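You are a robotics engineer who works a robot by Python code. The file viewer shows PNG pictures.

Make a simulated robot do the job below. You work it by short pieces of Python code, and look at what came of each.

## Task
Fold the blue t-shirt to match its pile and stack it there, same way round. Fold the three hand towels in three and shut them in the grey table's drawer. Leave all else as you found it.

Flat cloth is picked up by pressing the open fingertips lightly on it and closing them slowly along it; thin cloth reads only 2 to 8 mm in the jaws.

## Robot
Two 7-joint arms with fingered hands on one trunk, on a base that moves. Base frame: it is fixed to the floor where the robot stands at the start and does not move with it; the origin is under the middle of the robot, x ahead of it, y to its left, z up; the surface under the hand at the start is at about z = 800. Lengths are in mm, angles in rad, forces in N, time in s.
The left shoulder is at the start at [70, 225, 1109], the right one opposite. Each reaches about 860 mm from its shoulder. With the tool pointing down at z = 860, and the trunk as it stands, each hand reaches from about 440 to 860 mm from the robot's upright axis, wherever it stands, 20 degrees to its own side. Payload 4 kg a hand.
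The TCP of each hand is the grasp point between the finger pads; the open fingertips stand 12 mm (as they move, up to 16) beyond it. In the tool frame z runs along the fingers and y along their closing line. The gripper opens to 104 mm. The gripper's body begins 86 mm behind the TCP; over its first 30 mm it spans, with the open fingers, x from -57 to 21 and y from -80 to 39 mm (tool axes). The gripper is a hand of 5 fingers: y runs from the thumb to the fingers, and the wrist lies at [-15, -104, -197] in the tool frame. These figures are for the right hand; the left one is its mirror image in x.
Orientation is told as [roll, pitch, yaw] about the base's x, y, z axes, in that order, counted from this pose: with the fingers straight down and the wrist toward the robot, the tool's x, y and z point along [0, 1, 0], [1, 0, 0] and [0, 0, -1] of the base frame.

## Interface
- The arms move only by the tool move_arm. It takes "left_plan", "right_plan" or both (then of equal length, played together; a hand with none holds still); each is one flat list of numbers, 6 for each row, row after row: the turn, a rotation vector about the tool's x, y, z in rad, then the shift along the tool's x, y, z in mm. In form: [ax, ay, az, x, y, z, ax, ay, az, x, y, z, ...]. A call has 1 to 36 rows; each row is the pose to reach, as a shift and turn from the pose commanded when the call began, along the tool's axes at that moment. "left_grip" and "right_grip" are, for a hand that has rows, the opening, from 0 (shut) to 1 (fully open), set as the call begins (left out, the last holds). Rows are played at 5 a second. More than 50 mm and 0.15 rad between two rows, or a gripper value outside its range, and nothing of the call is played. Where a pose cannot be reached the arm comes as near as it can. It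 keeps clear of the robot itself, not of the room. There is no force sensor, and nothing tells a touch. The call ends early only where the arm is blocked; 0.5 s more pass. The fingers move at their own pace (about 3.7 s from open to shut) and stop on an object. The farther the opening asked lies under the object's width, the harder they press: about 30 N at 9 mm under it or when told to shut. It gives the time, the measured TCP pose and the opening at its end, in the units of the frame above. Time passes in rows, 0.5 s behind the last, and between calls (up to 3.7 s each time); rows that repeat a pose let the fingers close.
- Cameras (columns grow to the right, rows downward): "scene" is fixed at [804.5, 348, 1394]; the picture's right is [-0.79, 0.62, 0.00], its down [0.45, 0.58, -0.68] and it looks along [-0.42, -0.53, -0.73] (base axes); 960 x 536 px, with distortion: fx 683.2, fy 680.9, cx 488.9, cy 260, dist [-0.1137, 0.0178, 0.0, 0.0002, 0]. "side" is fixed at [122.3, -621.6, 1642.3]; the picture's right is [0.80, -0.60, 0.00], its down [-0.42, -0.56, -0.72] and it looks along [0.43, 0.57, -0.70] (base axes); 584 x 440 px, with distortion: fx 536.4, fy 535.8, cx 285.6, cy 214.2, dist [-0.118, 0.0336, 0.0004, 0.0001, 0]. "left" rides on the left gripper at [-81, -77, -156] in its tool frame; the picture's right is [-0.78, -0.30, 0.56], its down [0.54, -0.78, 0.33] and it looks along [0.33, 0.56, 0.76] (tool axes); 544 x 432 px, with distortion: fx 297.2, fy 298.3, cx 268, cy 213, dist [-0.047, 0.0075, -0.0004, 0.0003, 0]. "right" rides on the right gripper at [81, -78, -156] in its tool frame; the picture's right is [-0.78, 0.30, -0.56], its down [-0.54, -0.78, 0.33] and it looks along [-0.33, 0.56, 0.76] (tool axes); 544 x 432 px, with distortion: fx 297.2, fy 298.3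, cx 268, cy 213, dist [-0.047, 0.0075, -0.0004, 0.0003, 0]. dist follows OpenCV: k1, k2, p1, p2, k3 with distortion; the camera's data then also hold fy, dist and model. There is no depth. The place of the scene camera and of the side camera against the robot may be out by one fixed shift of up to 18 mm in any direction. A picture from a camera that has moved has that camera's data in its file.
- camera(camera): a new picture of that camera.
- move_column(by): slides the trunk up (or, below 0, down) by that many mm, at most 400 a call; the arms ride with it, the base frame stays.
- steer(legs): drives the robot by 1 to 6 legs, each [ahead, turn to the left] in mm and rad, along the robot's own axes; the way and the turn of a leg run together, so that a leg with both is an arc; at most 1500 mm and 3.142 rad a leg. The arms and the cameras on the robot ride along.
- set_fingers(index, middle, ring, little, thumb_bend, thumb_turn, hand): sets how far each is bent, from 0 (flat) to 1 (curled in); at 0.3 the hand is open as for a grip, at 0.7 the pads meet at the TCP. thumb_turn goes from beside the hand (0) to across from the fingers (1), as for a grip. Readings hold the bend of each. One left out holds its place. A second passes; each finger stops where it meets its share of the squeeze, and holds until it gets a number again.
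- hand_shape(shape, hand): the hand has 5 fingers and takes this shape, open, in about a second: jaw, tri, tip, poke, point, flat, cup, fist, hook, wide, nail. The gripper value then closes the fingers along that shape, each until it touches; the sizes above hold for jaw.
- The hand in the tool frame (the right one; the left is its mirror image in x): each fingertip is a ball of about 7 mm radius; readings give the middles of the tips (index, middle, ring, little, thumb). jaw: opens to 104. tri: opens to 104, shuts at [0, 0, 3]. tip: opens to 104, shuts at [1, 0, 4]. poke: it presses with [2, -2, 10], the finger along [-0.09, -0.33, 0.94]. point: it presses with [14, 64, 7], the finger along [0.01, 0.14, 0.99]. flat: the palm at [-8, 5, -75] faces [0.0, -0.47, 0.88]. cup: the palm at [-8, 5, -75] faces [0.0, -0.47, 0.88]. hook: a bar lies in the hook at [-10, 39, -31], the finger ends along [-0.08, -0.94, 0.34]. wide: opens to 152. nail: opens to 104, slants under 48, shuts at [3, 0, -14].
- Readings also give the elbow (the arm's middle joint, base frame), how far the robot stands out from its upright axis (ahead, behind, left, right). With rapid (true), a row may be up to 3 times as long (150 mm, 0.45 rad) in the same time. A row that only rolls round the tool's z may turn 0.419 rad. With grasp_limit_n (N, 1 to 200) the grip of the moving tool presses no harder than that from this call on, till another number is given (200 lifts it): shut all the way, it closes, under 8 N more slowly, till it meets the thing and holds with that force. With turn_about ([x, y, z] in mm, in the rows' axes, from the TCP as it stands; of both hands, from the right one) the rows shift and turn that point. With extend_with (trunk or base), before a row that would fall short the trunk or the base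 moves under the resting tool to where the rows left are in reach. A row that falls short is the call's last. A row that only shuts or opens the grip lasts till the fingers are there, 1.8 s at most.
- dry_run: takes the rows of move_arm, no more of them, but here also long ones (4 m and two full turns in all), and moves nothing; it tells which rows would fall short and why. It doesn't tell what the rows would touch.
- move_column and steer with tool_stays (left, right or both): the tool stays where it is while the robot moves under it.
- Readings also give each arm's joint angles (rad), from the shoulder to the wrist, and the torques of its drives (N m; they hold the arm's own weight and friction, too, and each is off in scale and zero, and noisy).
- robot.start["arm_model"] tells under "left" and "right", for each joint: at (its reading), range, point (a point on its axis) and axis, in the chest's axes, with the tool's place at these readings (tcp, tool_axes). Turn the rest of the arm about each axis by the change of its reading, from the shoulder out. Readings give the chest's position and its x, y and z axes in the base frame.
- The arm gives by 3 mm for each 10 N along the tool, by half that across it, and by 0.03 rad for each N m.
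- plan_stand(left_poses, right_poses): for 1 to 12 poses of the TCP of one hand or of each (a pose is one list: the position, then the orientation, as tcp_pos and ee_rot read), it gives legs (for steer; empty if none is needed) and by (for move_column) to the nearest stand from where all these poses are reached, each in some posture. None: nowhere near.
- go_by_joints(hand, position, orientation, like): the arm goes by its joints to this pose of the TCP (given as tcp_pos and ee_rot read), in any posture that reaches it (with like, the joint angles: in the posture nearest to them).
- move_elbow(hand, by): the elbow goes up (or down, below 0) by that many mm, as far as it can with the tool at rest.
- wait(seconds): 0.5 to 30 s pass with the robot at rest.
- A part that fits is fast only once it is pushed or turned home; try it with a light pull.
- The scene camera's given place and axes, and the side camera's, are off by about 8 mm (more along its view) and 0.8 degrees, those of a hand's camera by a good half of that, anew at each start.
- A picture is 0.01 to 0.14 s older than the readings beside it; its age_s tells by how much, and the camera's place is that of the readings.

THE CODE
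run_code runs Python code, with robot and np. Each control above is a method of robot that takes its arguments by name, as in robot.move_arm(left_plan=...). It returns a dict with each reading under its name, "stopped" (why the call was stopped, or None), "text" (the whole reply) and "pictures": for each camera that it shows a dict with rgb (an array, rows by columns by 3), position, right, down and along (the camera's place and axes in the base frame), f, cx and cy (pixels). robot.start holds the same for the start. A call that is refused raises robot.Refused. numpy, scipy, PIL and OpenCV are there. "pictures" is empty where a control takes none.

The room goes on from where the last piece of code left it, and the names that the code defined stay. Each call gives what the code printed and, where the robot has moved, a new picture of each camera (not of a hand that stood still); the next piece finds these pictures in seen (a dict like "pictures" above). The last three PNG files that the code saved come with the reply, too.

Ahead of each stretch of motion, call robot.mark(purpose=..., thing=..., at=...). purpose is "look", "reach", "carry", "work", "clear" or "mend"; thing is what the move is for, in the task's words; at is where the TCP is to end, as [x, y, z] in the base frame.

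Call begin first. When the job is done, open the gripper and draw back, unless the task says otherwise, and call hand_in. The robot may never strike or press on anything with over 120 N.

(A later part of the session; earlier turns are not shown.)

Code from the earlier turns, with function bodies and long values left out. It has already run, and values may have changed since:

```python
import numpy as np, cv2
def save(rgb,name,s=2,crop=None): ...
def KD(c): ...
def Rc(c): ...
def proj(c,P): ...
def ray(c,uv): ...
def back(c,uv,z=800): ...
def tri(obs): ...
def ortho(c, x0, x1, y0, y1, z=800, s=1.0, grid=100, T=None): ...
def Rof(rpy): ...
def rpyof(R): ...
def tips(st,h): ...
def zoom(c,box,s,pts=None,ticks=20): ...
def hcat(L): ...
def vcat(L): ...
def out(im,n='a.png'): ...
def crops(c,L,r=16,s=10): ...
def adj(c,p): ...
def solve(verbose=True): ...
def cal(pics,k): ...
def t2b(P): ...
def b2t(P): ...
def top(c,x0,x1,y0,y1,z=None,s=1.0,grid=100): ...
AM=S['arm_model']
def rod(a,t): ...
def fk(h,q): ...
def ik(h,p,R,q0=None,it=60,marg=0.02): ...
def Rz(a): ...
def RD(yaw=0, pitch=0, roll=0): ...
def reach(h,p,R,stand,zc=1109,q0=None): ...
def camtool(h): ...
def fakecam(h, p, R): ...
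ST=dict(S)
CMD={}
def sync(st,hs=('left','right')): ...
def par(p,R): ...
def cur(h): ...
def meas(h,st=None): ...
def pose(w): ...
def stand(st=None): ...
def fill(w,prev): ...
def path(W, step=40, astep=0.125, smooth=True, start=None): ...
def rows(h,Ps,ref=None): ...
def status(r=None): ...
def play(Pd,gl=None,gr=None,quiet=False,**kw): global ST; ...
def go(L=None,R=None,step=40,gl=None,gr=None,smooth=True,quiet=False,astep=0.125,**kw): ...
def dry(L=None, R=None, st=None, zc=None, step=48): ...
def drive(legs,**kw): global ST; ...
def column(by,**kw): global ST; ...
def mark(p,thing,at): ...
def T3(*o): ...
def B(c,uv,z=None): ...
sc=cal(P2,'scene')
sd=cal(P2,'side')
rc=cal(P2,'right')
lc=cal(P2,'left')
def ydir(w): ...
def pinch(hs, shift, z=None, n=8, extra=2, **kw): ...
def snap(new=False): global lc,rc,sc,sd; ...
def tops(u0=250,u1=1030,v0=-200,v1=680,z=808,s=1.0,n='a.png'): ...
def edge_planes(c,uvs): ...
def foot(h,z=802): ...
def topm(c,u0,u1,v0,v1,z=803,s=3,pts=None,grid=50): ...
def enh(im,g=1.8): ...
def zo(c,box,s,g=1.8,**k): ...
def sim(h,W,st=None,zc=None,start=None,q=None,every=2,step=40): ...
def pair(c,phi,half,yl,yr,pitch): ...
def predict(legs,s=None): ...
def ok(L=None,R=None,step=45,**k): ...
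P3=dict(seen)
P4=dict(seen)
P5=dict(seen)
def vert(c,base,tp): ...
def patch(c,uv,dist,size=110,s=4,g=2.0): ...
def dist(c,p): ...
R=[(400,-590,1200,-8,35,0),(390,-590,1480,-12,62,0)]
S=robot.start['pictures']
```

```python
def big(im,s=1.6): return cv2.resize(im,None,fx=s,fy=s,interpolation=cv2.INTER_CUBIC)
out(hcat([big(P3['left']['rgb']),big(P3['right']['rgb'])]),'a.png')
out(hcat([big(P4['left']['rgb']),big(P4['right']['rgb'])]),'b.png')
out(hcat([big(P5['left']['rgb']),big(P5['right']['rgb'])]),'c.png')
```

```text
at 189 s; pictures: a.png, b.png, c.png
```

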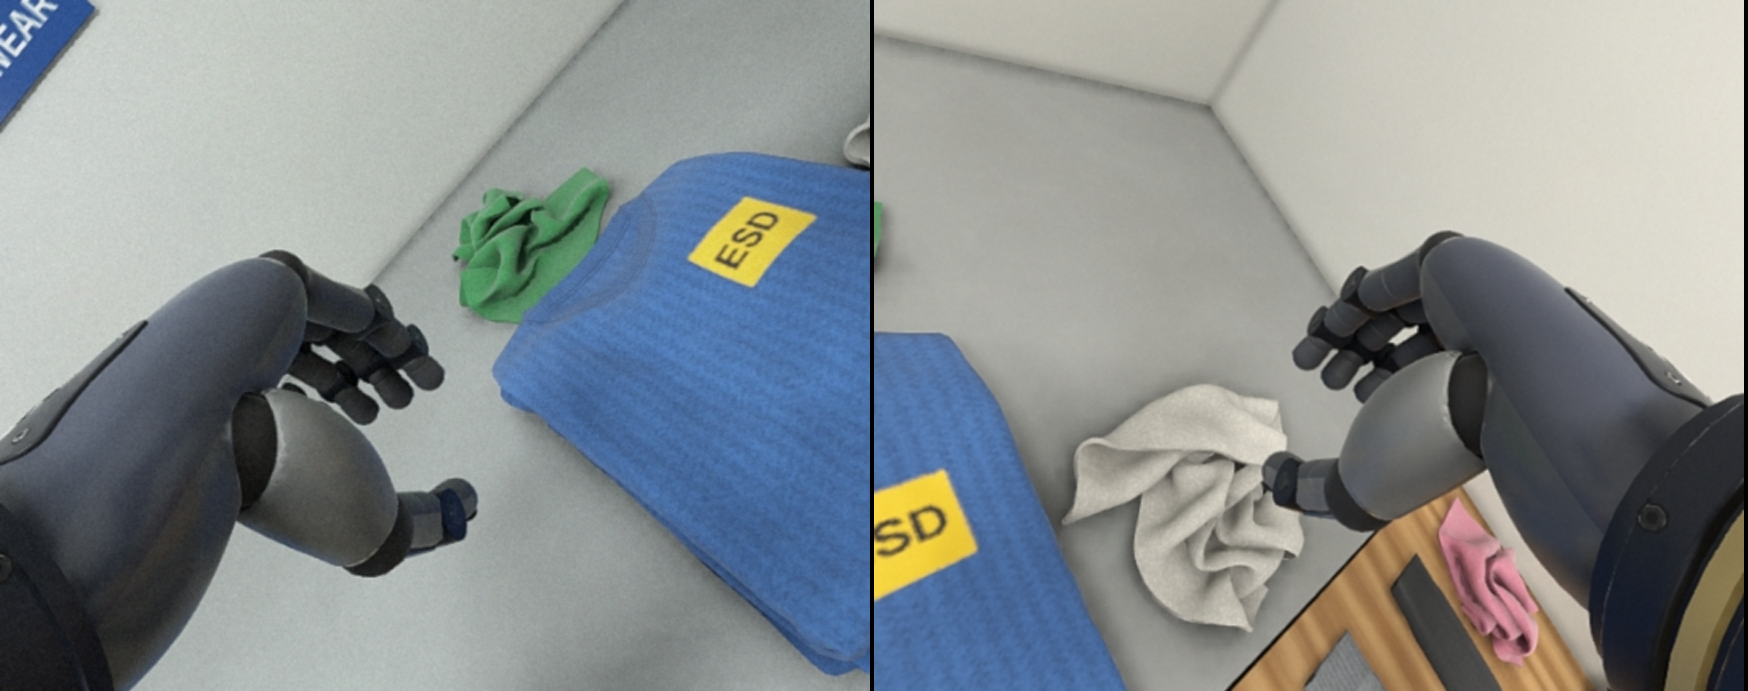

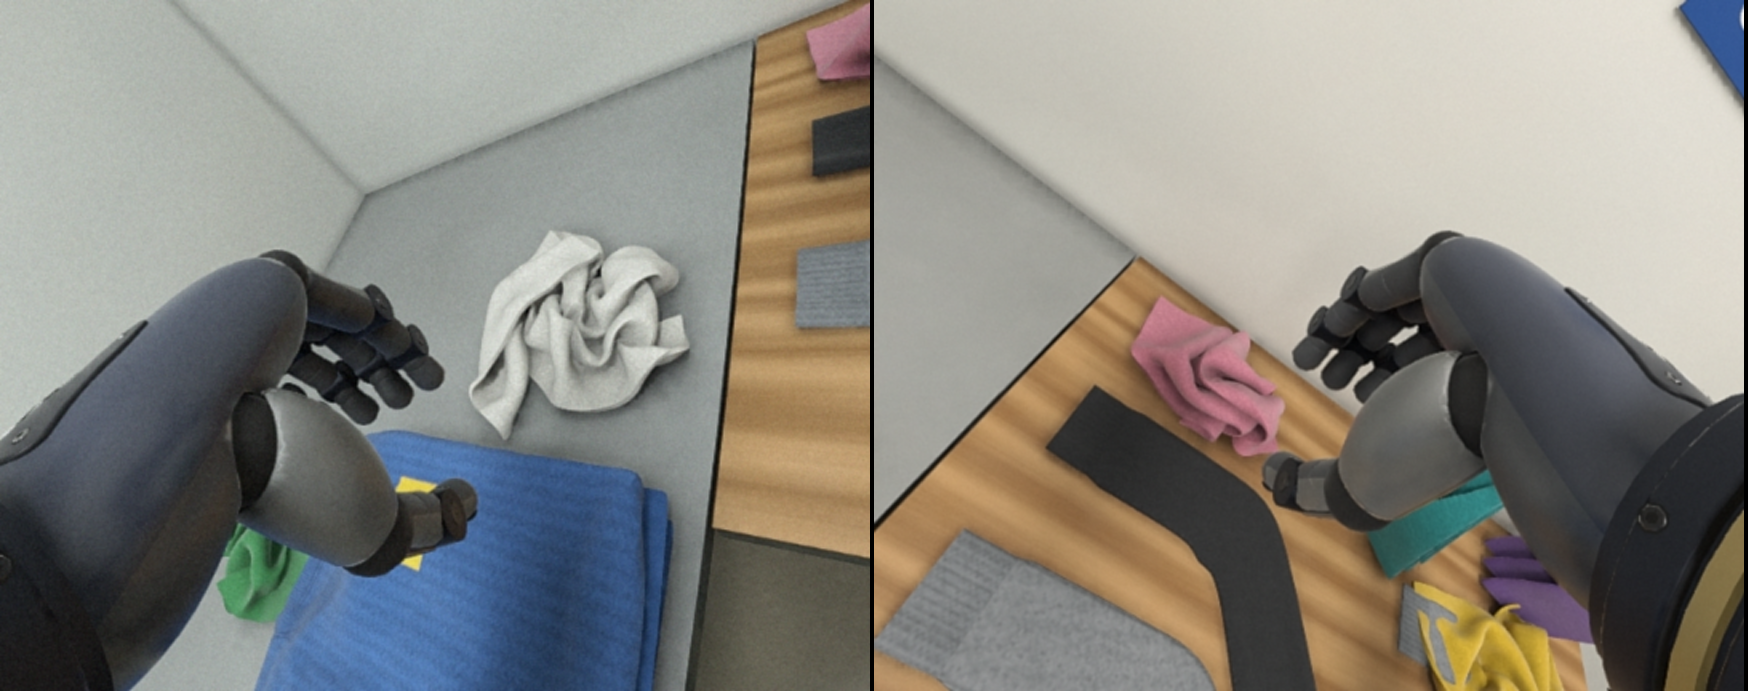

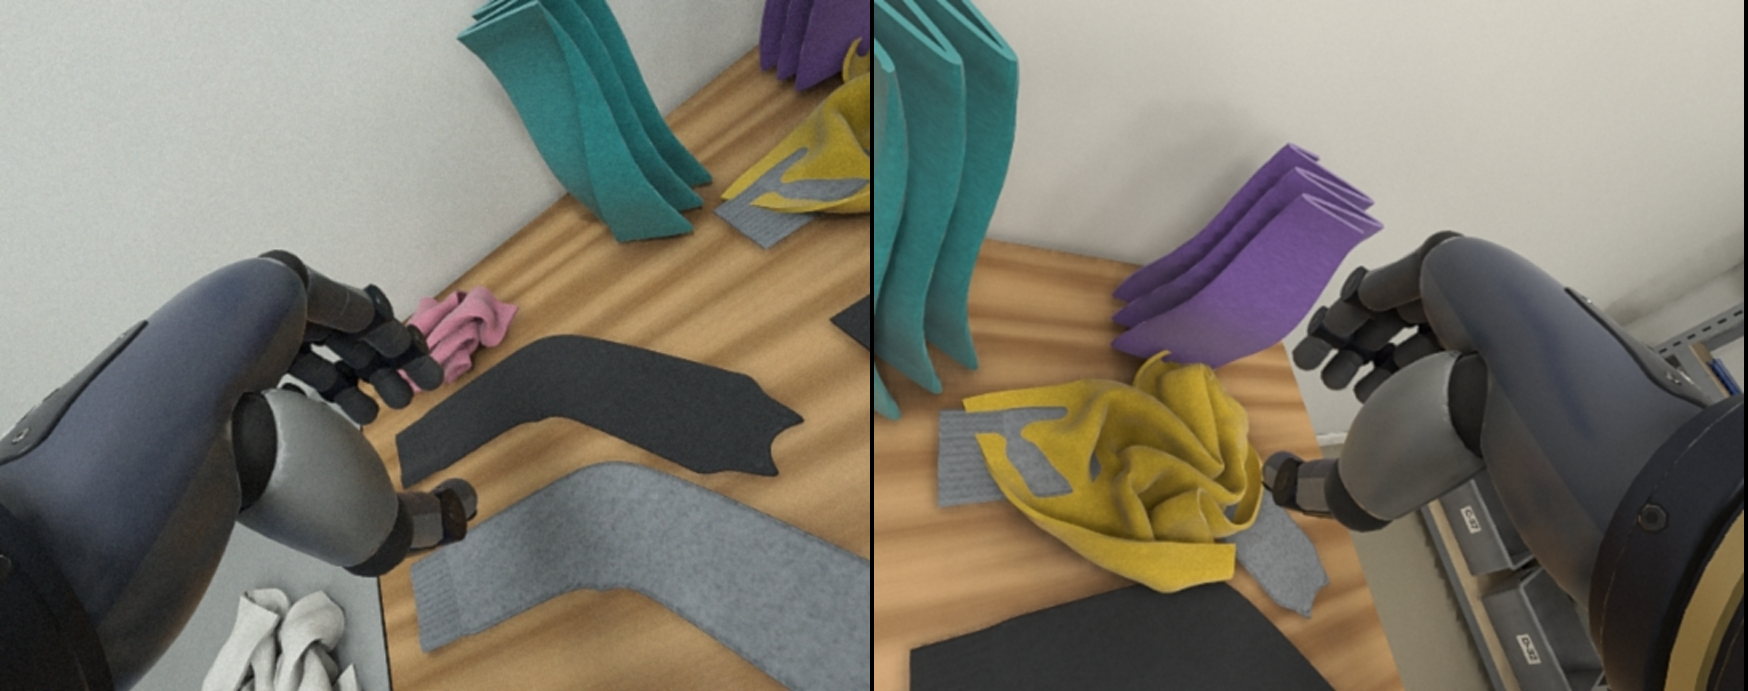

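```python
print(AM['left'].keys() if isinstance(AM,dict) else type(AM))
try:
    for j in AM['left']['joints']: print(j['range'])
except Exception as e: print(e, str(AM['left'])[:800])
print({k:v for k,v in ST.items() if k not in('pictures','text')})
for zc in (1205,1100):
  for st in ((-448,132,10),(-400,130,10),(-350,130,10)):
    for pit in (50,65):
        print(zc,st,pit,end=' ')
        try:
            r=sim('left',[(120,280,800,0,pit,0),(205,280,708,0,pit,0),(-120,280,708,0,pit,0)],st=st,zc=zc,start=pose((100,300,1000,0,30,0)) )
            print(r)
        except Exception as e:
            print('err',e); break
```

```text
dict_keys(['at', 'range', 'point', 'axis', 'slides', 'tcp', 'tool_axes'])
'joints' {'at': [0.66026, 0.27419, -0.22235, 2.07363, 0.29985, -2.00922, 0.35657], 'range': [[-1.15192, 2.96706], [-0.40143, 2.56563], [-2.56563, 2.56563], [0.03491, 2.51327], [-2.86234, 2.86234], [-2.00713, 2.00713], [-3.00197, 3.00197]], 'point': [[69.8, 155.1, 0.1], [69.8, 225.1, 0.1], [128.3, 251.9, -75.2], [280.8, 310.2, -239.8], [340.9, 281.5, -163.5], [429.9, 214.8, 15.5], [463.0, 214.8, -28.4]], 'axis': [[0.0, -1.0, 0.0], [0.7897, 0.0, 0.6134], [-0.5905, -0.2707, 0.7603], [-0.0121, -0.939, -0.3438], [-0.4224, 0.3164, -0.8494], [-0.2793, -0.9369, -0.2101], [-0.6014, 0.0001, 0.7989]], 'slides': [False, False, False, False, False, False, False], 'tcp': [534.2, 199.8, -181.8], 'tool_axes': [[0.0005, 1.0, 0.0002], [1.0, -0.0005, -0.0005], [-0.0005, 0.0002, -1.0]]}
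{'stopped': None, 'clock': 183.5, 'left_tcp_pos': [360.0, -333.6, 1065.4], 'left_ee_rot': [-0.002, -0.264, -1.129], 'left_finger_gap': 38.2, 'left_shape': 'jaw', 'left_bend': [0.56, 0.55, 0.56, 0.56, 0.55, 1.0], 'left_fingertips': [[-5.9, 25.4, 4.1], [11.2, 25.6, 4.4], [27.2, 26.4, -0.2], [42.2, 28.0, -12.3], [0.2, -27.6, 3.3]], 'left_joint angles': [0.681, 0.836, -0.351, 2.173, 0.745, -1.491, 0.557], 'left_joint torques': [13.46, 6.02, 4.85, 3.62, -0.53, 0.87, 0.27], 'left_elbow': [362.0, 53.0, 1041.0], 'right_tcp_pos': [134.5, -694.0, 1479.6], 'right_ee_rot': [0.002, -1.082, -0.602], 'right_finger_gap': 0.0, 'right_shape': 'jaw', 'right_bend': [0.68, 0.7, 0.72, 0.72, 0.7, 1.0], 'right_fingertips': [[5.9, 2.8, 5.1], [-11.5, 5.2, 6.0], [-28.5, 0.5, 0.9], [-43.6, 1.6, -13.0], [-0.8, -7.7, 3.2]], 'right_joint angles': [1.665, 0.511, -0.756, 1.358, 0.803, -0.794, 0.41], 'right_joint torques': [16.42, -0.27, 3.96, -0.63, -0.36, 1.09, -0.06], 'right_elbow': [-258.0, -530.0, 1247.0], "right joints allow a turn about the tool's z of": [2.094, -1.396], 'trunk travel left (down, up)': [-700.0, 240.0], 'robot x, y, heading': [-149.7, -21.4, -0.973], 'stands out': [740.0, 270.0, 550.0, 460.0], 'chest position': [-150.3, -20.6, 1205.1], 'chest axes': [[0.5608, -0.828, -0.0006], [0.828, 0.5608, 0.0002], [0.0002, -0.0006, 1.0]]}
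1205 (-448, 132, 10) 50 err setting an array element with a sequence. The requested array has an inhomogeneous shape after 2 dimensions. The detected shape was (2, 3) + inhomogeneous part.
1205 (-400, 130, 10) 50 err setting an array element with a sequence. The requested array has an inhomogeneous shape after 2 dimensions. The detected shape was (2, 3) + inhomogeneous part.
1205 (-350, 130, 10) 50 err setting an array element with a sequence. The requested array has an inhomogeneous shape after 2 dimensions. The detected shape was (2, 3) + inhomogeneous part.
1100 (-448, 132, 10) 50 err setting an array element with a sequence. The requested array has an inhomogeneous shape after 2 dimensions. The detected shape was (2, 3) + inhomogeneous part.
1100 (-400, 130, 10) 50 err setting an array element with a sequence. The requested array has an inhomogeneous shape after 2 dimensions. The detected shape was (2, 3) + inhomogeneous part.
1100 (-350, 130, 10) 50 err setting an array element with a sequence. The requested array has an inhomogeneous shape after 2 dimensions. The detected shape was (2, 3) + inhomogeneous part.
at 189 s; pictures: none, as the robot has not moved
```

```python
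import dis
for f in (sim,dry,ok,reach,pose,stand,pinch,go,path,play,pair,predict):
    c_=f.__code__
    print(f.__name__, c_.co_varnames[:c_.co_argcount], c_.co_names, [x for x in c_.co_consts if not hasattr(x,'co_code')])
print(stand(), cur('left'), CMD['left'])
```

```text
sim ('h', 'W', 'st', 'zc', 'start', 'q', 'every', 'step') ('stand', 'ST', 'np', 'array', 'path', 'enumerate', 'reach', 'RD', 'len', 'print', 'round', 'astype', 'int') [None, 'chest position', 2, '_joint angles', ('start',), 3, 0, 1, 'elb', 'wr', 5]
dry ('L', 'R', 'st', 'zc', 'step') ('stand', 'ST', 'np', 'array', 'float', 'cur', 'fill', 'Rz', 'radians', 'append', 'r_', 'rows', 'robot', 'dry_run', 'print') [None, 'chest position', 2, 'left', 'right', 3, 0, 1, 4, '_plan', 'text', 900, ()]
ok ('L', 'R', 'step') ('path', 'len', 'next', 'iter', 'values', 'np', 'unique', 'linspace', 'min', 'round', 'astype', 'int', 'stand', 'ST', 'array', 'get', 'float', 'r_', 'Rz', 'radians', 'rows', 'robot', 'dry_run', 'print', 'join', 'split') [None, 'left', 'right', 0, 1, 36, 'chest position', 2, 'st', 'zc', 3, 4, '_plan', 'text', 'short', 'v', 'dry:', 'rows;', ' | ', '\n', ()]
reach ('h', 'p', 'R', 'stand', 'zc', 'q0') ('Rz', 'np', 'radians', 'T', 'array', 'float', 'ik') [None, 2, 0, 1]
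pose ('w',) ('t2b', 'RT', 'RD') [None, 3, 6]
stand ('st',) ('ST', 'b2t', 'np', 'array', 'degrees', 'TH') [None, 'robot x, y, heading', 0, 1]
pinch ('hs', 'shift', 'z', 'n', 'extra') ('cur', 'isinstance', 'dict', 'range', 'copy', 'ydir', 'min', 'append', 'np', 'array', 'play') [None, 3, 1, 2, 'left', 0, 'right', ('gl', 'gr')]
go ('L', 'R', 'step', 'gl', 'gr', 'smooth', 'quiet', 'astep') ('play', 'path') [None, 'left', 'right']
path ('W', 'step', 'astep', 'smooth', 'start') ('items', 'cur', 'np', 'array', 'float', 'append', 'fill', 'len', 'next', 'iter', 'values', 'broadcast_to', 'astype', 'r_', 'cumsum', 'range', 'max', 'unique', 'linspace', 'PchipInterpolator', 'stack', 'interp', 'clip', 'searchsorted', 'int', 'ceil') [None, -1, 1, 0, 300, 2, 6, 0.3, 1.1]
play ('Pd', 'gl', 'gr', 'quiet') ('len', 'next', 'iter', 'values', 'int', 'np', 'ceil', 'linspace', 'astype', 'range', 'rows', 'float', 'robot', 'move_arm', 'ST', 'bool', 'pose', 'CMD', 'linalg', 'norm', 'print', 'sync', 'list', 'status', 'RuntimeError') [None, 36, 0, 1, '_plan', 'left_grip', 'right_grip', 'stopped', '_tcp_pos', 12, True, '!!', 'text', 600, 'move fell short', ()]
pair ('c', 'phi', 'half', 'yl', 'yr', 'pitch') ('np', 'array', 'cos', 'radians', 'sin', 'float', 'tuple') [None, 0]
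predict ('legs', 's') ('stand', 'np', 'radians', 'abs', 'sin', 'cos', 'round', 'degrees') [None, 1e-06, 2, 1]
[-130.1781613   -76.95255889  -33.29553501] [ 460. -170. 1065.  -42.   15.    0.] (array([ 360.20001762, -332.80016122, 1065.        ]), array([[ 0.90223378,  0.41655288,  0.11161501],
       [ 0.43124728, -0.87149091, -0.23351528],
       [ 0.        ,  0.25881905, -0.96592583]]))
at 189 s; pictures: none, as the robot has not moved
```

```python
for zc in (1205,1100):
  for st in ((-448,132,10),(-380,130,10)):
    for pit in (45,60):
        print(zc,st,pit)
        sim('left',[(150,280,760,0,pit,0),(205,280,708,0,pit,0),(-120,280,708,0,pit,0)],st=st,zc=zc,start={'left':np.array((150,300,1000,0,30,0.))},every=5)
```

```text
1205 (-448, 132, 10) 45
Traceback (most recent call last):
  File "code86", line 6, in <module>
    sim('left',[(150,280,760,0,pit,0),(205,280,708,0,pit,0),(-120,280,708,0,pit,0)],st=st,zc=zc,start={'left':np.array((150,300,1000,0,30,0.))},every=5)
    ~~~^^^^^^^^^^^^^^^^^^^^^^^^^^^^^^^^^^^^^^^^^^^^^^^^^^^^^^^^^^^^^^^^^^^^^^^^^^^^^^^^^^^^^^^^^^^^^^^^^^^^^^^^^^^^^^^^^^^^^^^^^^^^^^^^^^^^^^^^^^^^^^^^^
  File "code43", line 7, in sim
    Pp=path({h:W},step,start=None if start is None else {h:start})[h]
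       ~~~~^^^^^^^^^^^^^^^^^^^^^^^^^^^^^^^^^^^^^^^^^^^^^^^^^^^^^^^
  File "code9", line 22, in path
    a=[cur(h) if start is None else np.array(start[h],float)]
                                    ~~~~~~~~^^^^^^^^^^^^^^^^
TypeError: float() argument must be a string or a real number, not 'dict'
at 189 s; pictures: none, as the robot has not moved
```

```python
for zc in (1205,1100):
  for st in ((-448,132,10),(-380,130,10)):
    for pit in (45,60):
        print(zc,st,pit)
        sim('left',[(150,280,760,0,pit,0),(205,280,708,0,pit,0),(-120,280,708,0,pit,0)],st=st,zc=zc,start=(150,300,1000,0,30,0.),every=5)
```

```text
1205 (-448, 132, 10) 45
[150 295 960   0  34   0] 0.3 [ 0.55  0.36 -0.76  1.92 -0.13 -1.08  0.78] elb [-262.  498.  945.] wr [ -46.  311. 1067.]
[150 280 760   0  45   0] 0.1 [ 0.17  0.1  -0.57  1.35 -1.33 -0.36  1.55] elb [-350.  399.  883.] wr [-63. 295. 825.]
[ 81 280 708   0  45   0] 0.1 [ 0.02  0.16 -0.62  1.36 -1.71 -0.42  1.94] elb [-402.  409.  878.] wr [-132.  295.  774.]
[-120  280  708    0   45    0] 0.0 [-0.43  0.4  -0.73  1.73 -1.9  -0.68  2.07] elb [-552.  462.  918.] wr [-333.  295.  774.]
1205 (-448, 132, 10) 60
[150 295 960   0  37   0] 0.0 [ 0.51  0.35 -0.74  1.92 -0.21 -1.02  0.8 ] elb [-273.  494.  937.] wr [ -52.  310. 1055.]
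[150 280 760   0  60   0] 0.3 [ 0.25  0.15 -0.78  1.13 -2.01 -0.66  2.37] elb [-330.  419.  891.] wr [-73. 295. 768.]
[ 81 280 708   0  60   0] 0.1 [ 0.15  0.2  -0.87  1.1  -2.08 -0.82  2.47] elb [-368.  427.  884.] wr [-142.  295.  716.]
[-120  280  708    0   60    0] 0.0 [-0.29  0.42 -0.92  1.48 -2.16 -1.04  2.38] elb [-514.  471.  907.] wr [-343.  295.  716.]
1205 (-380, 130, 10) 45
[150 295 960   0  34   0] 0.0 [ 0.42  0.44 -0.76  2.16 -0.19 -1.18  0.81] elb [-238.  515.  933.] wr [ -46.  310. 1067.]
[150 280 760   0  45   0] 0.0 [ 0.04  0.24 -0.68  1.57 -1.29 -0.48  1.57] elb [-335.  434.  882.] wr [-63. 295. 825.]
[ 81 280 708   0  45   0] 0.1 [-0.1   0.3  -0.74  1.54 -1.64 -0.56  1.92] elb [-381.  444.  886.] wr [-132.  295.  774.]
[-120  280  708    0   45    0] 0.0 [-0.5   0.53 -0.88  1.77 -1.92 -0.88  2.12] elb [-503.  493.  942.] wr [-333.  295.  774.]
1205 (-380, 130, 10) 60
[150 295 960   0  37   0] 0.0 [ 0.37  0.44 -0.75  2.16 -0.27 -1.11  0.82] elb [-252.  511.  926.] wr [ -52.  310. 1055.]
[150 280 760   0  60   0] 0.2 [ 0.08  0.25 -0.79  1.36 -1.97 -0.69  2.27] elb [-322.  439.  884.] wr [-73. 295. 768.]
[ 81 280 708   0  60   0] 0.0 [-0.01  0.3  -0.89  1.29 -2.07 -0.88  2.41] elb [-355.  446.  885.] wr [-142.  295.  716.]
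[-120  280  708    0   60    0] 0.0 [-0.4   0.48 -0.97  1.51 -2.19 -1.17  2.39] elb [-478.  482.  924.] wr [-343.  295.  716.]
1100 (-448, 132, 10) 45
[150 295 960   0  34   0] 0.0 [ 0.8   0.37 -0.76  2.01  0.07 -1.33  0.75] elb [-206.  511.  892.] wr [ -46.  310. 1067.]
[150 280 760   0  45   0] 0.1 [ 0.34  0.32 -0.82  1.69 -0.73 -0.7   1.2 ] elb [-316.  475.  806.] wr [-63. 295. 825.]
[ 81 280 708   0  45   0] 0.0 [ 0.11  0.35 -0.79  1.76 -0.99 -0.65  1.36] elb [-386.  473.  789.] wr [-132.  295.  774.]
[-120  280  708    0   45    0] 0.0 [-0.4   0.58 -0.85  2.13 -1.46 -0.79  1.61] elb [-546.  514.  833.] wr [-333.  295.  774.]
1100 (-448, 132, 10) 60
[150 295 960   0  37   0] 0.0 [ 0.75  0.37 -0.75  2.03 -0.   -1.27  0.76] elb [-216.  510.  882.] wr [ -52.  310. 1055.]
[150 280 760   0  60   0] 0.0 [ 0.2   0.21 -0.68  1.56 -1.53 -0.5   1.78] elb [-350.  435.  784.] wr [-73. 295. 768.]
[ 81 280 708   0  60   0] 0.0 [ 0.06  0.3  -0.77  1.58 -1.75 -0.63  2.01] elb [-401.  453.  782.] wr [-142.  295.  716.]
[-120  280  708    0   60    0] 0.0 [-0.39  0.55 -0.88  1.93 -1.97 -0.91  2.06] elb [-542.  506.  827.] wr [-343.  295.  716.]
1100 (-380, 130, 10) 45
[150 295 960   0  34   0] 0.0 [ 0.72  0.45 -0.76  2.26  0.04 -1.47  0.79] elb [-166.  528.  880.] wr [ -46.  310. 1067.]
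[150 280 760   0  45   0] 0.1 [ 0.24  0.45 -0.9   1.91 -0.8  -0.81  1.27] elb [-291.  506.  807.] wr [-63. 295. 825.]
[ 81 280 708   0  45   0] 0.0 [ 0.02  0.49 -0.9   1.93 -1.09 -0.78  1.47] elb [-358.  507.  802.] wr [-132.  295.  774.]
[-120  280  708    0   45    0] 0.0 [-0.45  0.73 -1.03  2.17 -1.62 -1.    1.75] elb [-488.  549.  863.] wr [-333.  295.  774.]
1100 (-380, 130, 10) 60
[150 295 960   0  37   0] 0.0 [ 0.67  0.45 -0.76  2.27 -0.04 -1.41  0.79] elb [-177.  527.  870.] wr [ -52.  310. 1055.]
[150 280 760   0  60   0] 0.1 [ 0.1   0.37 -0.81  1.76 -1.46 -0.66  1.75] elb [-324.  477.  790.] wr [-73. 295. 768.]
[ 81 280 708   0  60   0] 0.0 [-0.03  0.44 -0.89  1.75 -1.7  -0.79  1.98] elb [-370.  490.  795.] wr [-142.  295.  716.]
[-120  280  708    0   60    0] 0.0 [-0.43  0.67 -1.05  1.96 -2.01 -1.13  2.07] elb [-486.  535.  852.] wr [-343.  295.  716.]
at 189 s; pictures: none, as the robot has not moved
```

```python
mark('carry','white hand towel, to the folding place by the drawer',(330,150,1480))
print(predict([[-340,0]]))
drive([[-340,0]])
snap(new=True)
out(hcat([sc['rgb'],sd['rgb']]),'a.png')
print(proj(sc,t2b(np.array([[meas('right')[0],meas('right')[1],z_] for z_ in (800,850,900)]))))
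```

```text
[-414.4  109.7  -33.3]
left [ 175.2   18.2 1066.3  -42.2   15.2   -0.1] gap 38.2 q [ 0.68  0.84 -0.35  2.17  0.74 -1.49  0.56] elbow [  30.  375. 1041.]
right [ 104.7 -401.1 1480.9  -11.9   62.2    0. ] gap 0.0 q [ 1.66  0.51 -0.76  1.36  0.8  -0.79  0.41] elbow [-319. -400. 1247.]
stand [-415.1  109.1  -33.4] chest z 1205.3 stopped None t 192.5
[[618.42165063  13.13118712]
 [621.67133025 -13.42158644]
 [625.05651902 -41.3980964 ]]
at 194 s; pictures: scene, right, left, side, a.png
```

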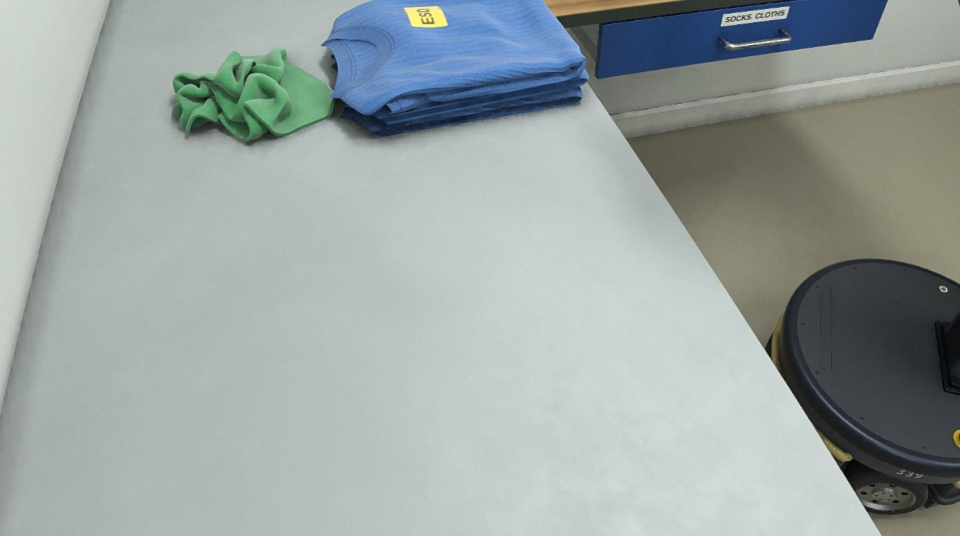

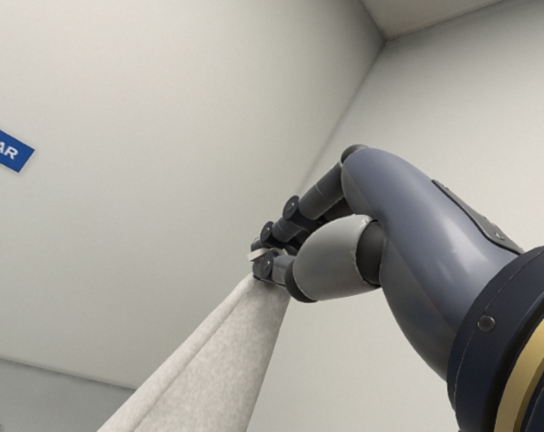

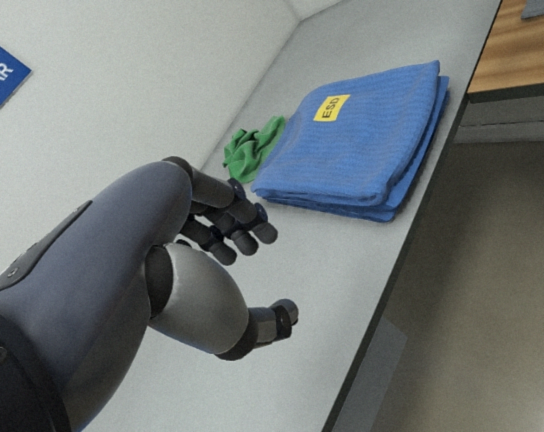

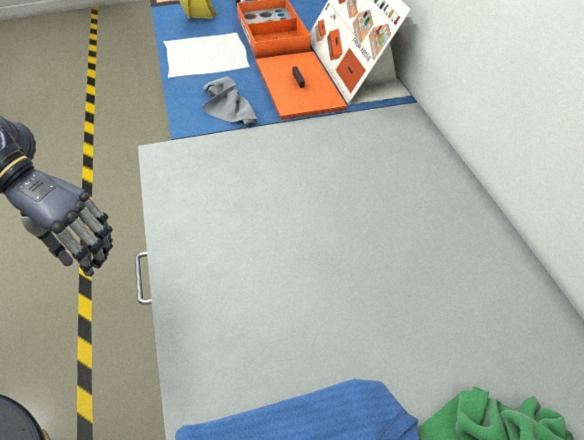

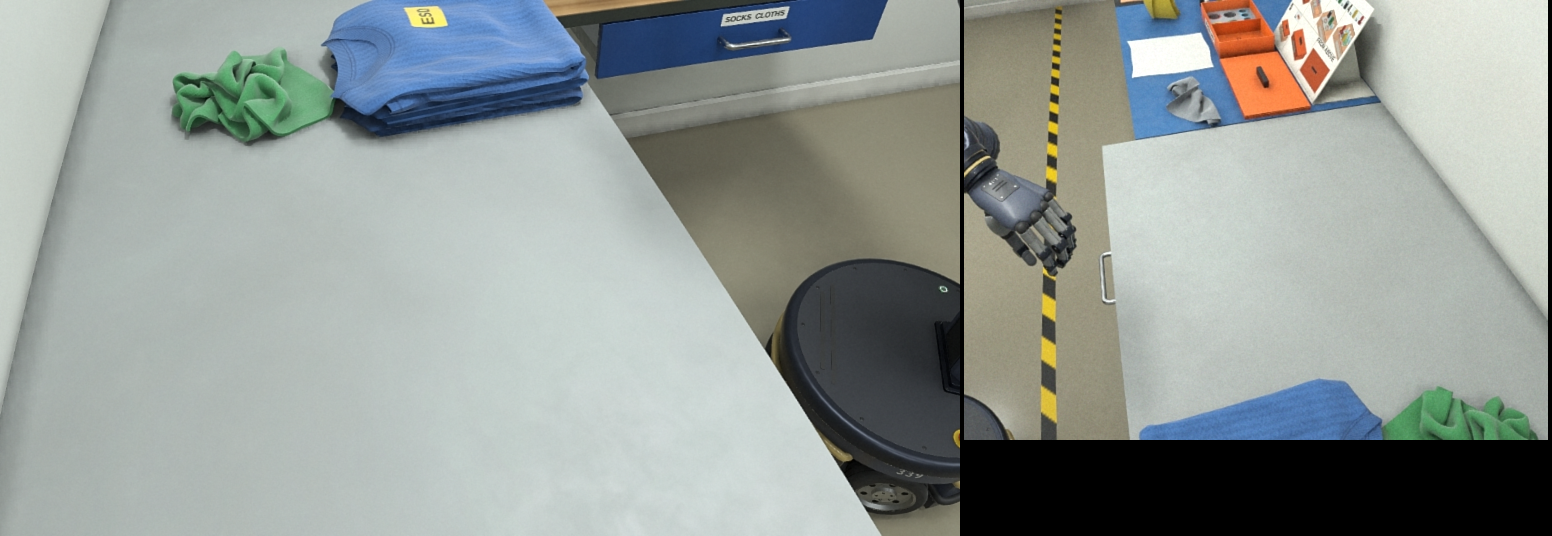

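```python
for c_,n_ in ((lc,'l'),(sd,'sd'),(rc,'r')):
    print(n_,np.round(proj(c_,t2b(np.array([[105,-401,z_] for z_ in (800,850,900,1000,1200)])))))
```

```text
l [[  563.    90.]
 [  562.    60.]
 [  561.    25.]
 [  558.   -67.]
 [-1000. -1000.]]
sd [[ 86. 648.]
 [ 74. 644.]
 [ 60. 640.]
 [ 26. 629.]
 [-79. 593.]]
r [[-1000. -1000.]
 [-1000. -1000.]
 [-1000. -1000.]
 [-1000. -1000.]
 [-1000. -1000.]]
at 194 s; pictures: none, as the robot has not moved
```

```python
mark('reach',"grey table's drawer handle",(205,280,708))
drive([[0,np.radians(46)]])
snap(new=True)
print(cur('left'),cur('right'))
```

```text
left [  62.8  471.7 1065.4    3.8   15.1   -0.1] gap 38.2 q [ 0.68  0.83 -0.35  2.17  0.74 -1.49  0.56] elbow [-296.  614. 1041.]
right [ 316.4  130.2 1480.3   34.    62.1    0.2] gap 0.0 q [ 1.66  0.51 -0.75  1.36  0.8  -0.79  0.41] elbow [  20. -175. 1247.]
stand [-416.3  111.1   12.8] chest z 1205.2 stopped None t 197.8
[  62.787396    471.74249639 1065.4           3.83213011   15.06879001   -0.11459156] [ 316.35684817  130.19602382 1480.3          34.02700592   62.10862499    0.17188734]
at 200 s; pictures: scene, right, left, side
```

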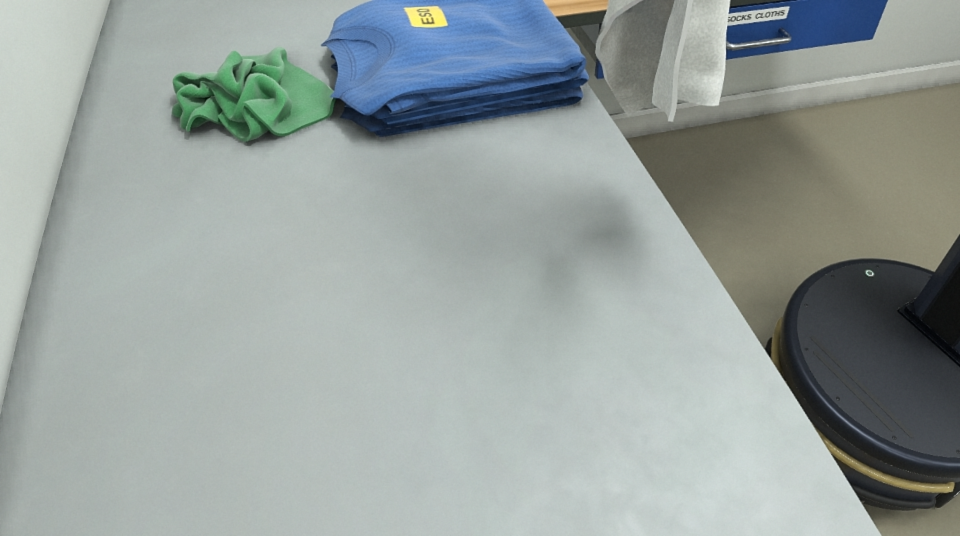

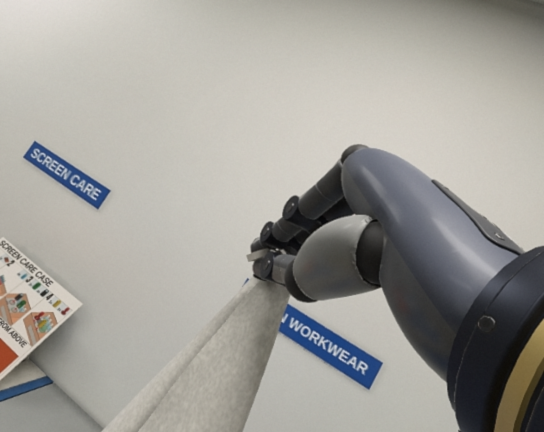

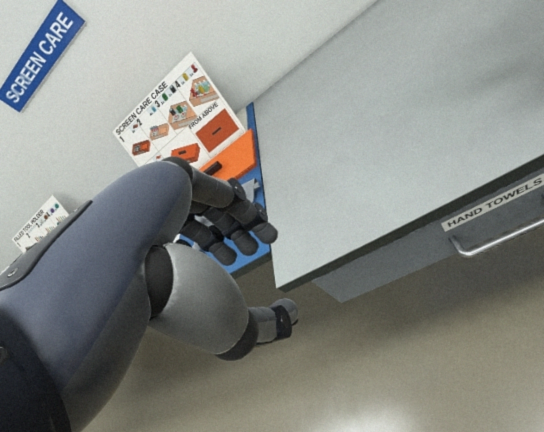

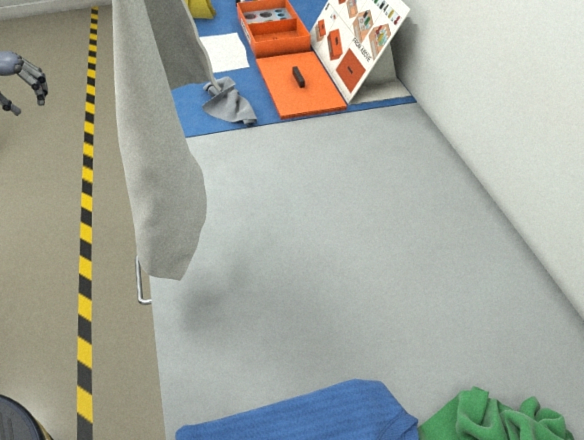

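```python
lcA=lc; sdA=sd; scA=sc
out(zo(lc,(300,150,544,320),4),'a.png')
out(hcat([zo(sc,(570,0,760,140),4,g=1.0),zo(sd,(90,0,230,320),2.5,g=1.0)]),'b.png')
def Bu(c,uv,u0):
    p=b2t(np.array(c['position'])); d=b2t(np.array(c['position'])+ray(c,uv).reshape(3))-p
    return p+d*(u0-p[0])/d[0]
def Bv(c,uv,v0):
    p=b2t(np.array(c['position'])); d=b2t(np.array(c['position'])+ray(c,uv).reshape(3))-p
    return p+d*(v0-p[1])/d[1]
print(Bu(lc,(341,302),240),Bu(lc,(465,253),201),Bu(lc,(450,238),240),Bu(lc,(540,224),201))
```

```text
[240.         583.89757818 655.01418607] [201.         346.87726253 713.57332176] [240.         352.14502366 704.50971971] [201.         241.64445413 701.64128168]
at 200 s; pictures: a.png, b.png
```

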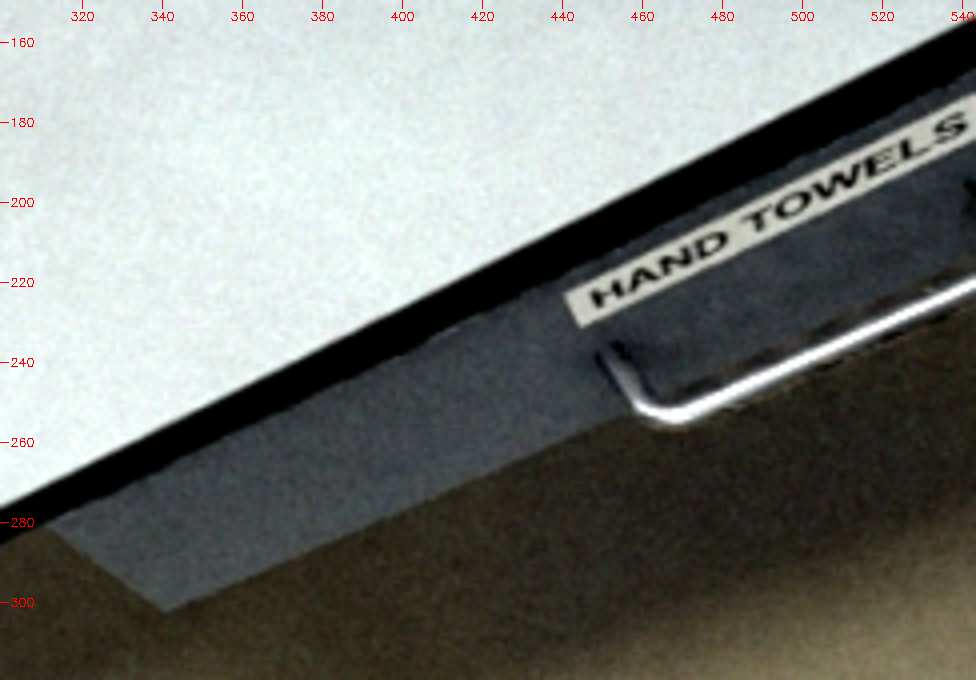

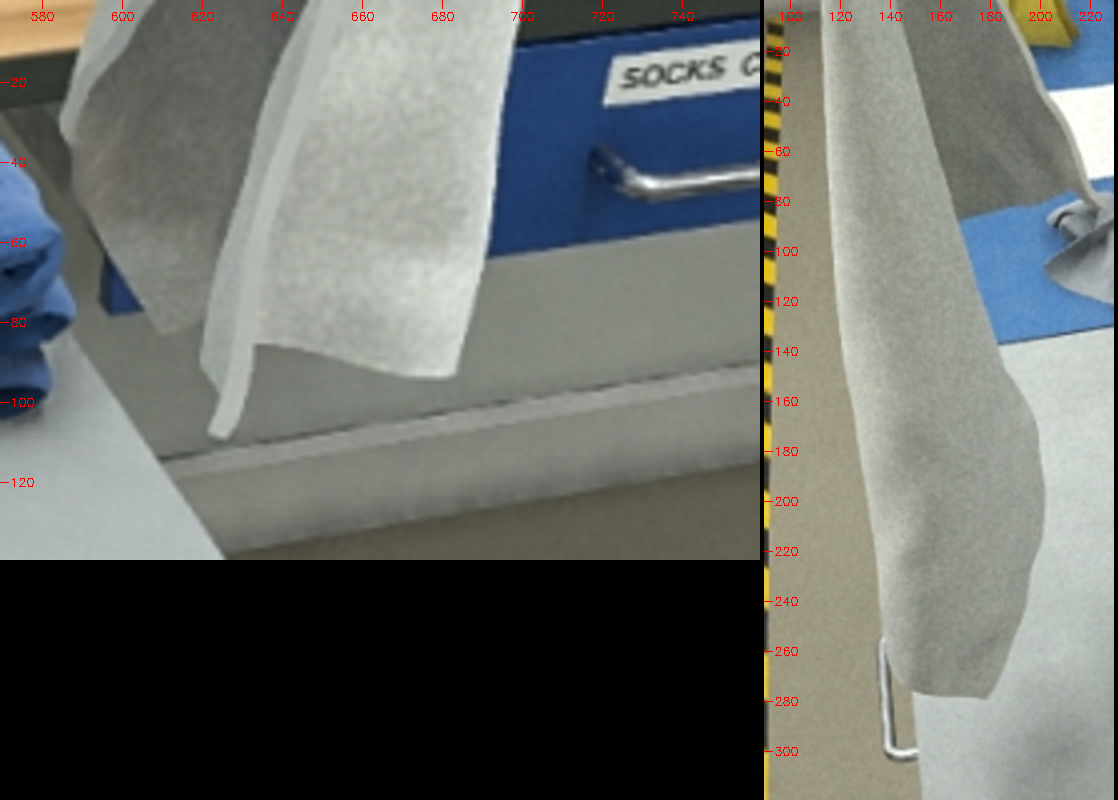

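```python
Lw=[(90,350,880,0,40,0),(145,272,745,0,58,0)]
if ok(L=Lw):
    go(L=Lw,gl=0.45,step=45)
snap(new=True)
```

```text
left [145.1 271.5 745.3  -0.1  58.3  -0.1] gap 45.0 q [ 0.26  0.25 -0.97  1.2  -1.83 -0.73  2.31] elbow [-317.  430.  896.]
right [ 315.3  130.7 1480.9   34.1   62.1    0.1] gap 0.0 q [ 1.66  0.51 -0.75  1.36  0.8  -0.79  0.41] elbow [  20. -175. 1247.]
stand [-416.4  111.1   12.8] chest z 1205.2 stopped None t 207.4
at 209 s; pictures: scene, left, side
```

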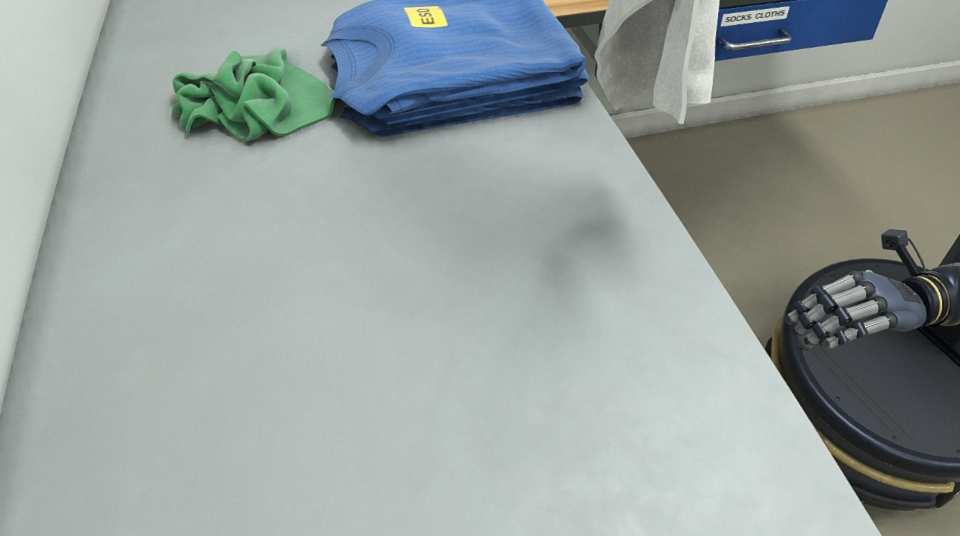

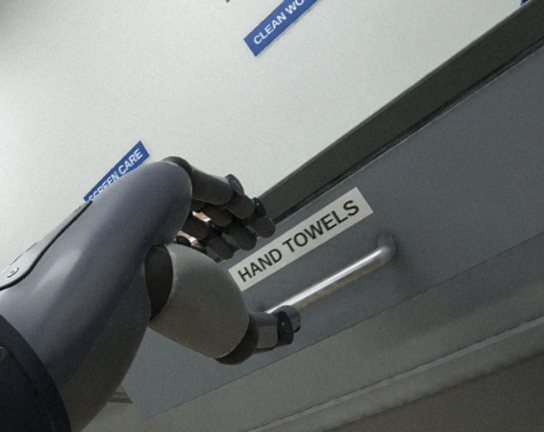

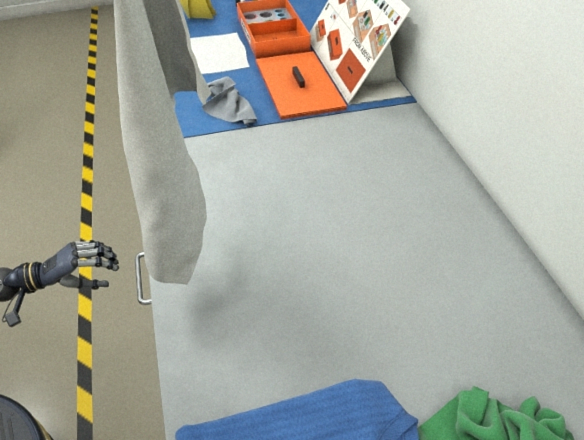

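```python
for u_ in (195,200,205,210):
    print(u_,Bu(lc,(320,290),u_).round(1),Bu(lc,(370,263),u_).round(1),Bu(lcA,(500,240),u_).round(1),Bu(sd,(138.5,275),u_).round(1))
print(Bu(lc,(388,244),240), Bu(lc,(146,420),240))
out(zo(lc,(220,180,420,360),4),'a.png')
```

```text
195 [195.  267.3 706.3] [195.  223.7 706.3] [195.  298.6 718.4] [195.  322.1 665.4]
200 [200.  269.1 705.1] [200.  224.5 705. ] [200.  296.8 708.5] [200.  294.9 696.7]
205 [205.  270.8 703.8] [205.  225.3 703.7] [205.  295.1 698.5] [205.  267.6 727.9]
210 [210.  272.6 702.5] [210.  226.  702.4] [210.  293.3 688.6] [210.  240.3 759.2]
[240.         208.96581305 701.49976587] [240.         579.92970406 650.94304816]
at 209 s; pictures: a.png
```

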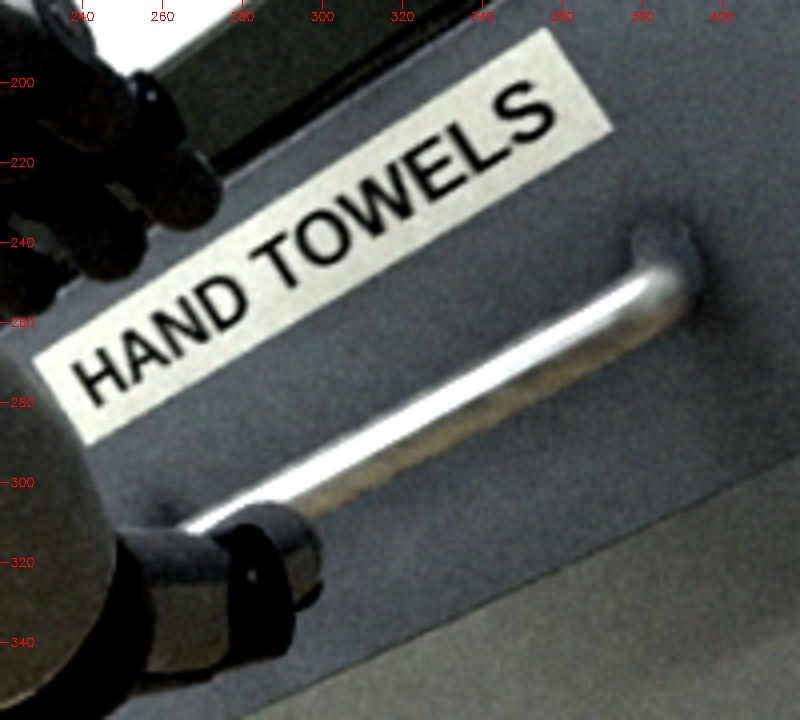

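```python
go(L=[(205.5,270,703,0,58,0)],step=25,quiet=True)
c_=cur('left')
play({'left':np.array([c_]*3)},gl=0.0)
print(ST['left_fingertips'],ST['left_joint torques'])
snap(new=True)
```

```text
left [206.6 269.9 701.5  -1.7  58.    1.9] gap 0.0 q [ 0.49  0.04 -1.1   0.63 -1.95 -0.84  2.65] elbow [-235.  378.  918.]
right [ 317.1  130.  1480.    34.    62.1    0.2] gap 0.0 q [ 1.66  0.51 -0.75  1.36  0.8  -0.79  0.41] elbow [  20. -175. 1247.]
stand [-416.3  111.1   12.7] chest z 1205.1 stopped None t 213.7
[[-6.1, 5.1, 2.4], [9.9, 3.6, 3.5], [27.6, 8.4, 0.3], [43.1, 6.8, -12.9], [-0.7, -7.3, 2.0]] [13.67, -2.47, 1.55, 6.55, -0.09, -1.35, 0.78]
at 214 s; pictures: scene, left, side
```

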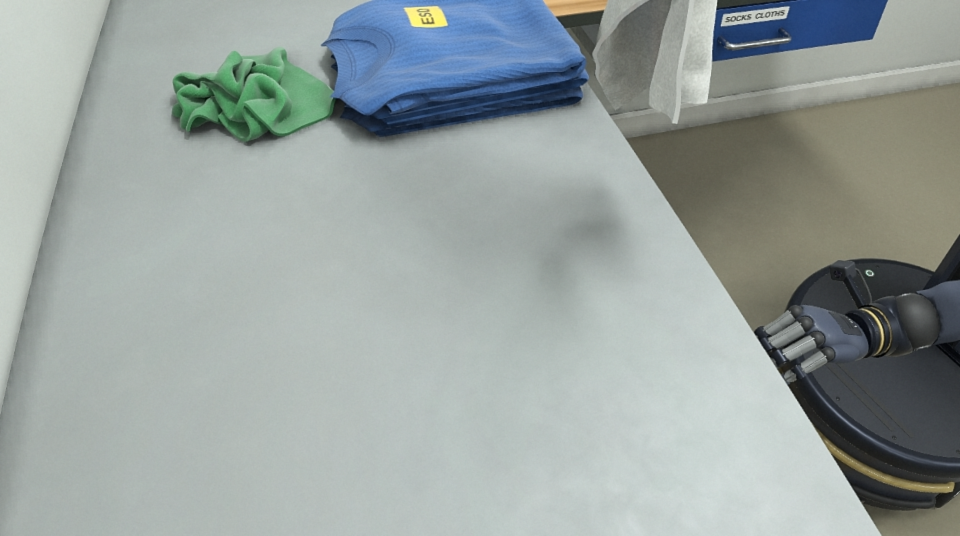

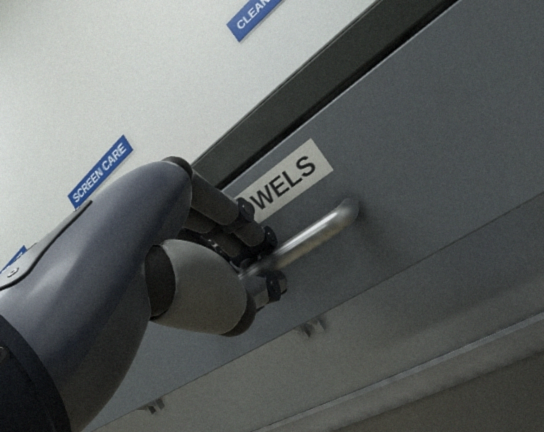

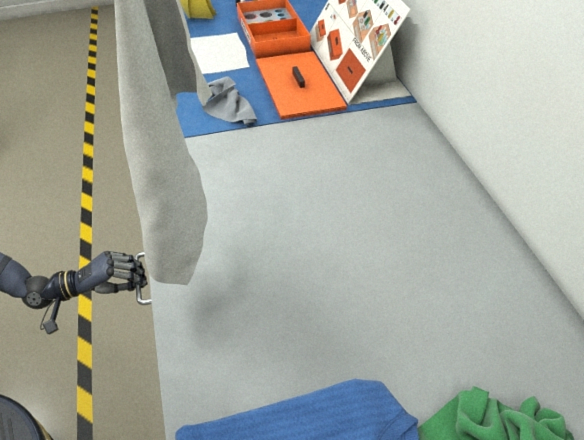

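```python
mark('work',"grey table's drawer (pull open)",(-45,270,703))
go(L=[(-45,270,703,0,58,0)],step=22)
print(ST['left_fingertips'],ST['left_joint torques'])
snap(new=True)
```

```text
left [-43.9 270.2 701.7  -1.3  58.1   1.4] gap 0.0 q [-0.08  0.45 -1.08  1.44 -1.96 -1.02  2.32] elbow [-440.  467.  900.]
right [ 316.2  130.8 1480.3   34.1   62.1    0.1] gap 0.0 q [ 1.66  0.51 -0.75  1.36  0.8  -0.79  0.41] elbow [  20. -175. 1247.]
stand [-416.3  111.1   12.8] chest z 1205.1 stopped None t 216.8
[[-6.1, 5.1, 2.4], [10.6, 3.0, 3.9], [27.6, 8.4, 0.3], [42.4, 6.9, -12.1], [0.3, -8.0, 2.8]] [4.87, 0.92, -0.21, 8.38, -1.08, -1.29, 0.83]
at 217 s; pictures: scene, left, side
```

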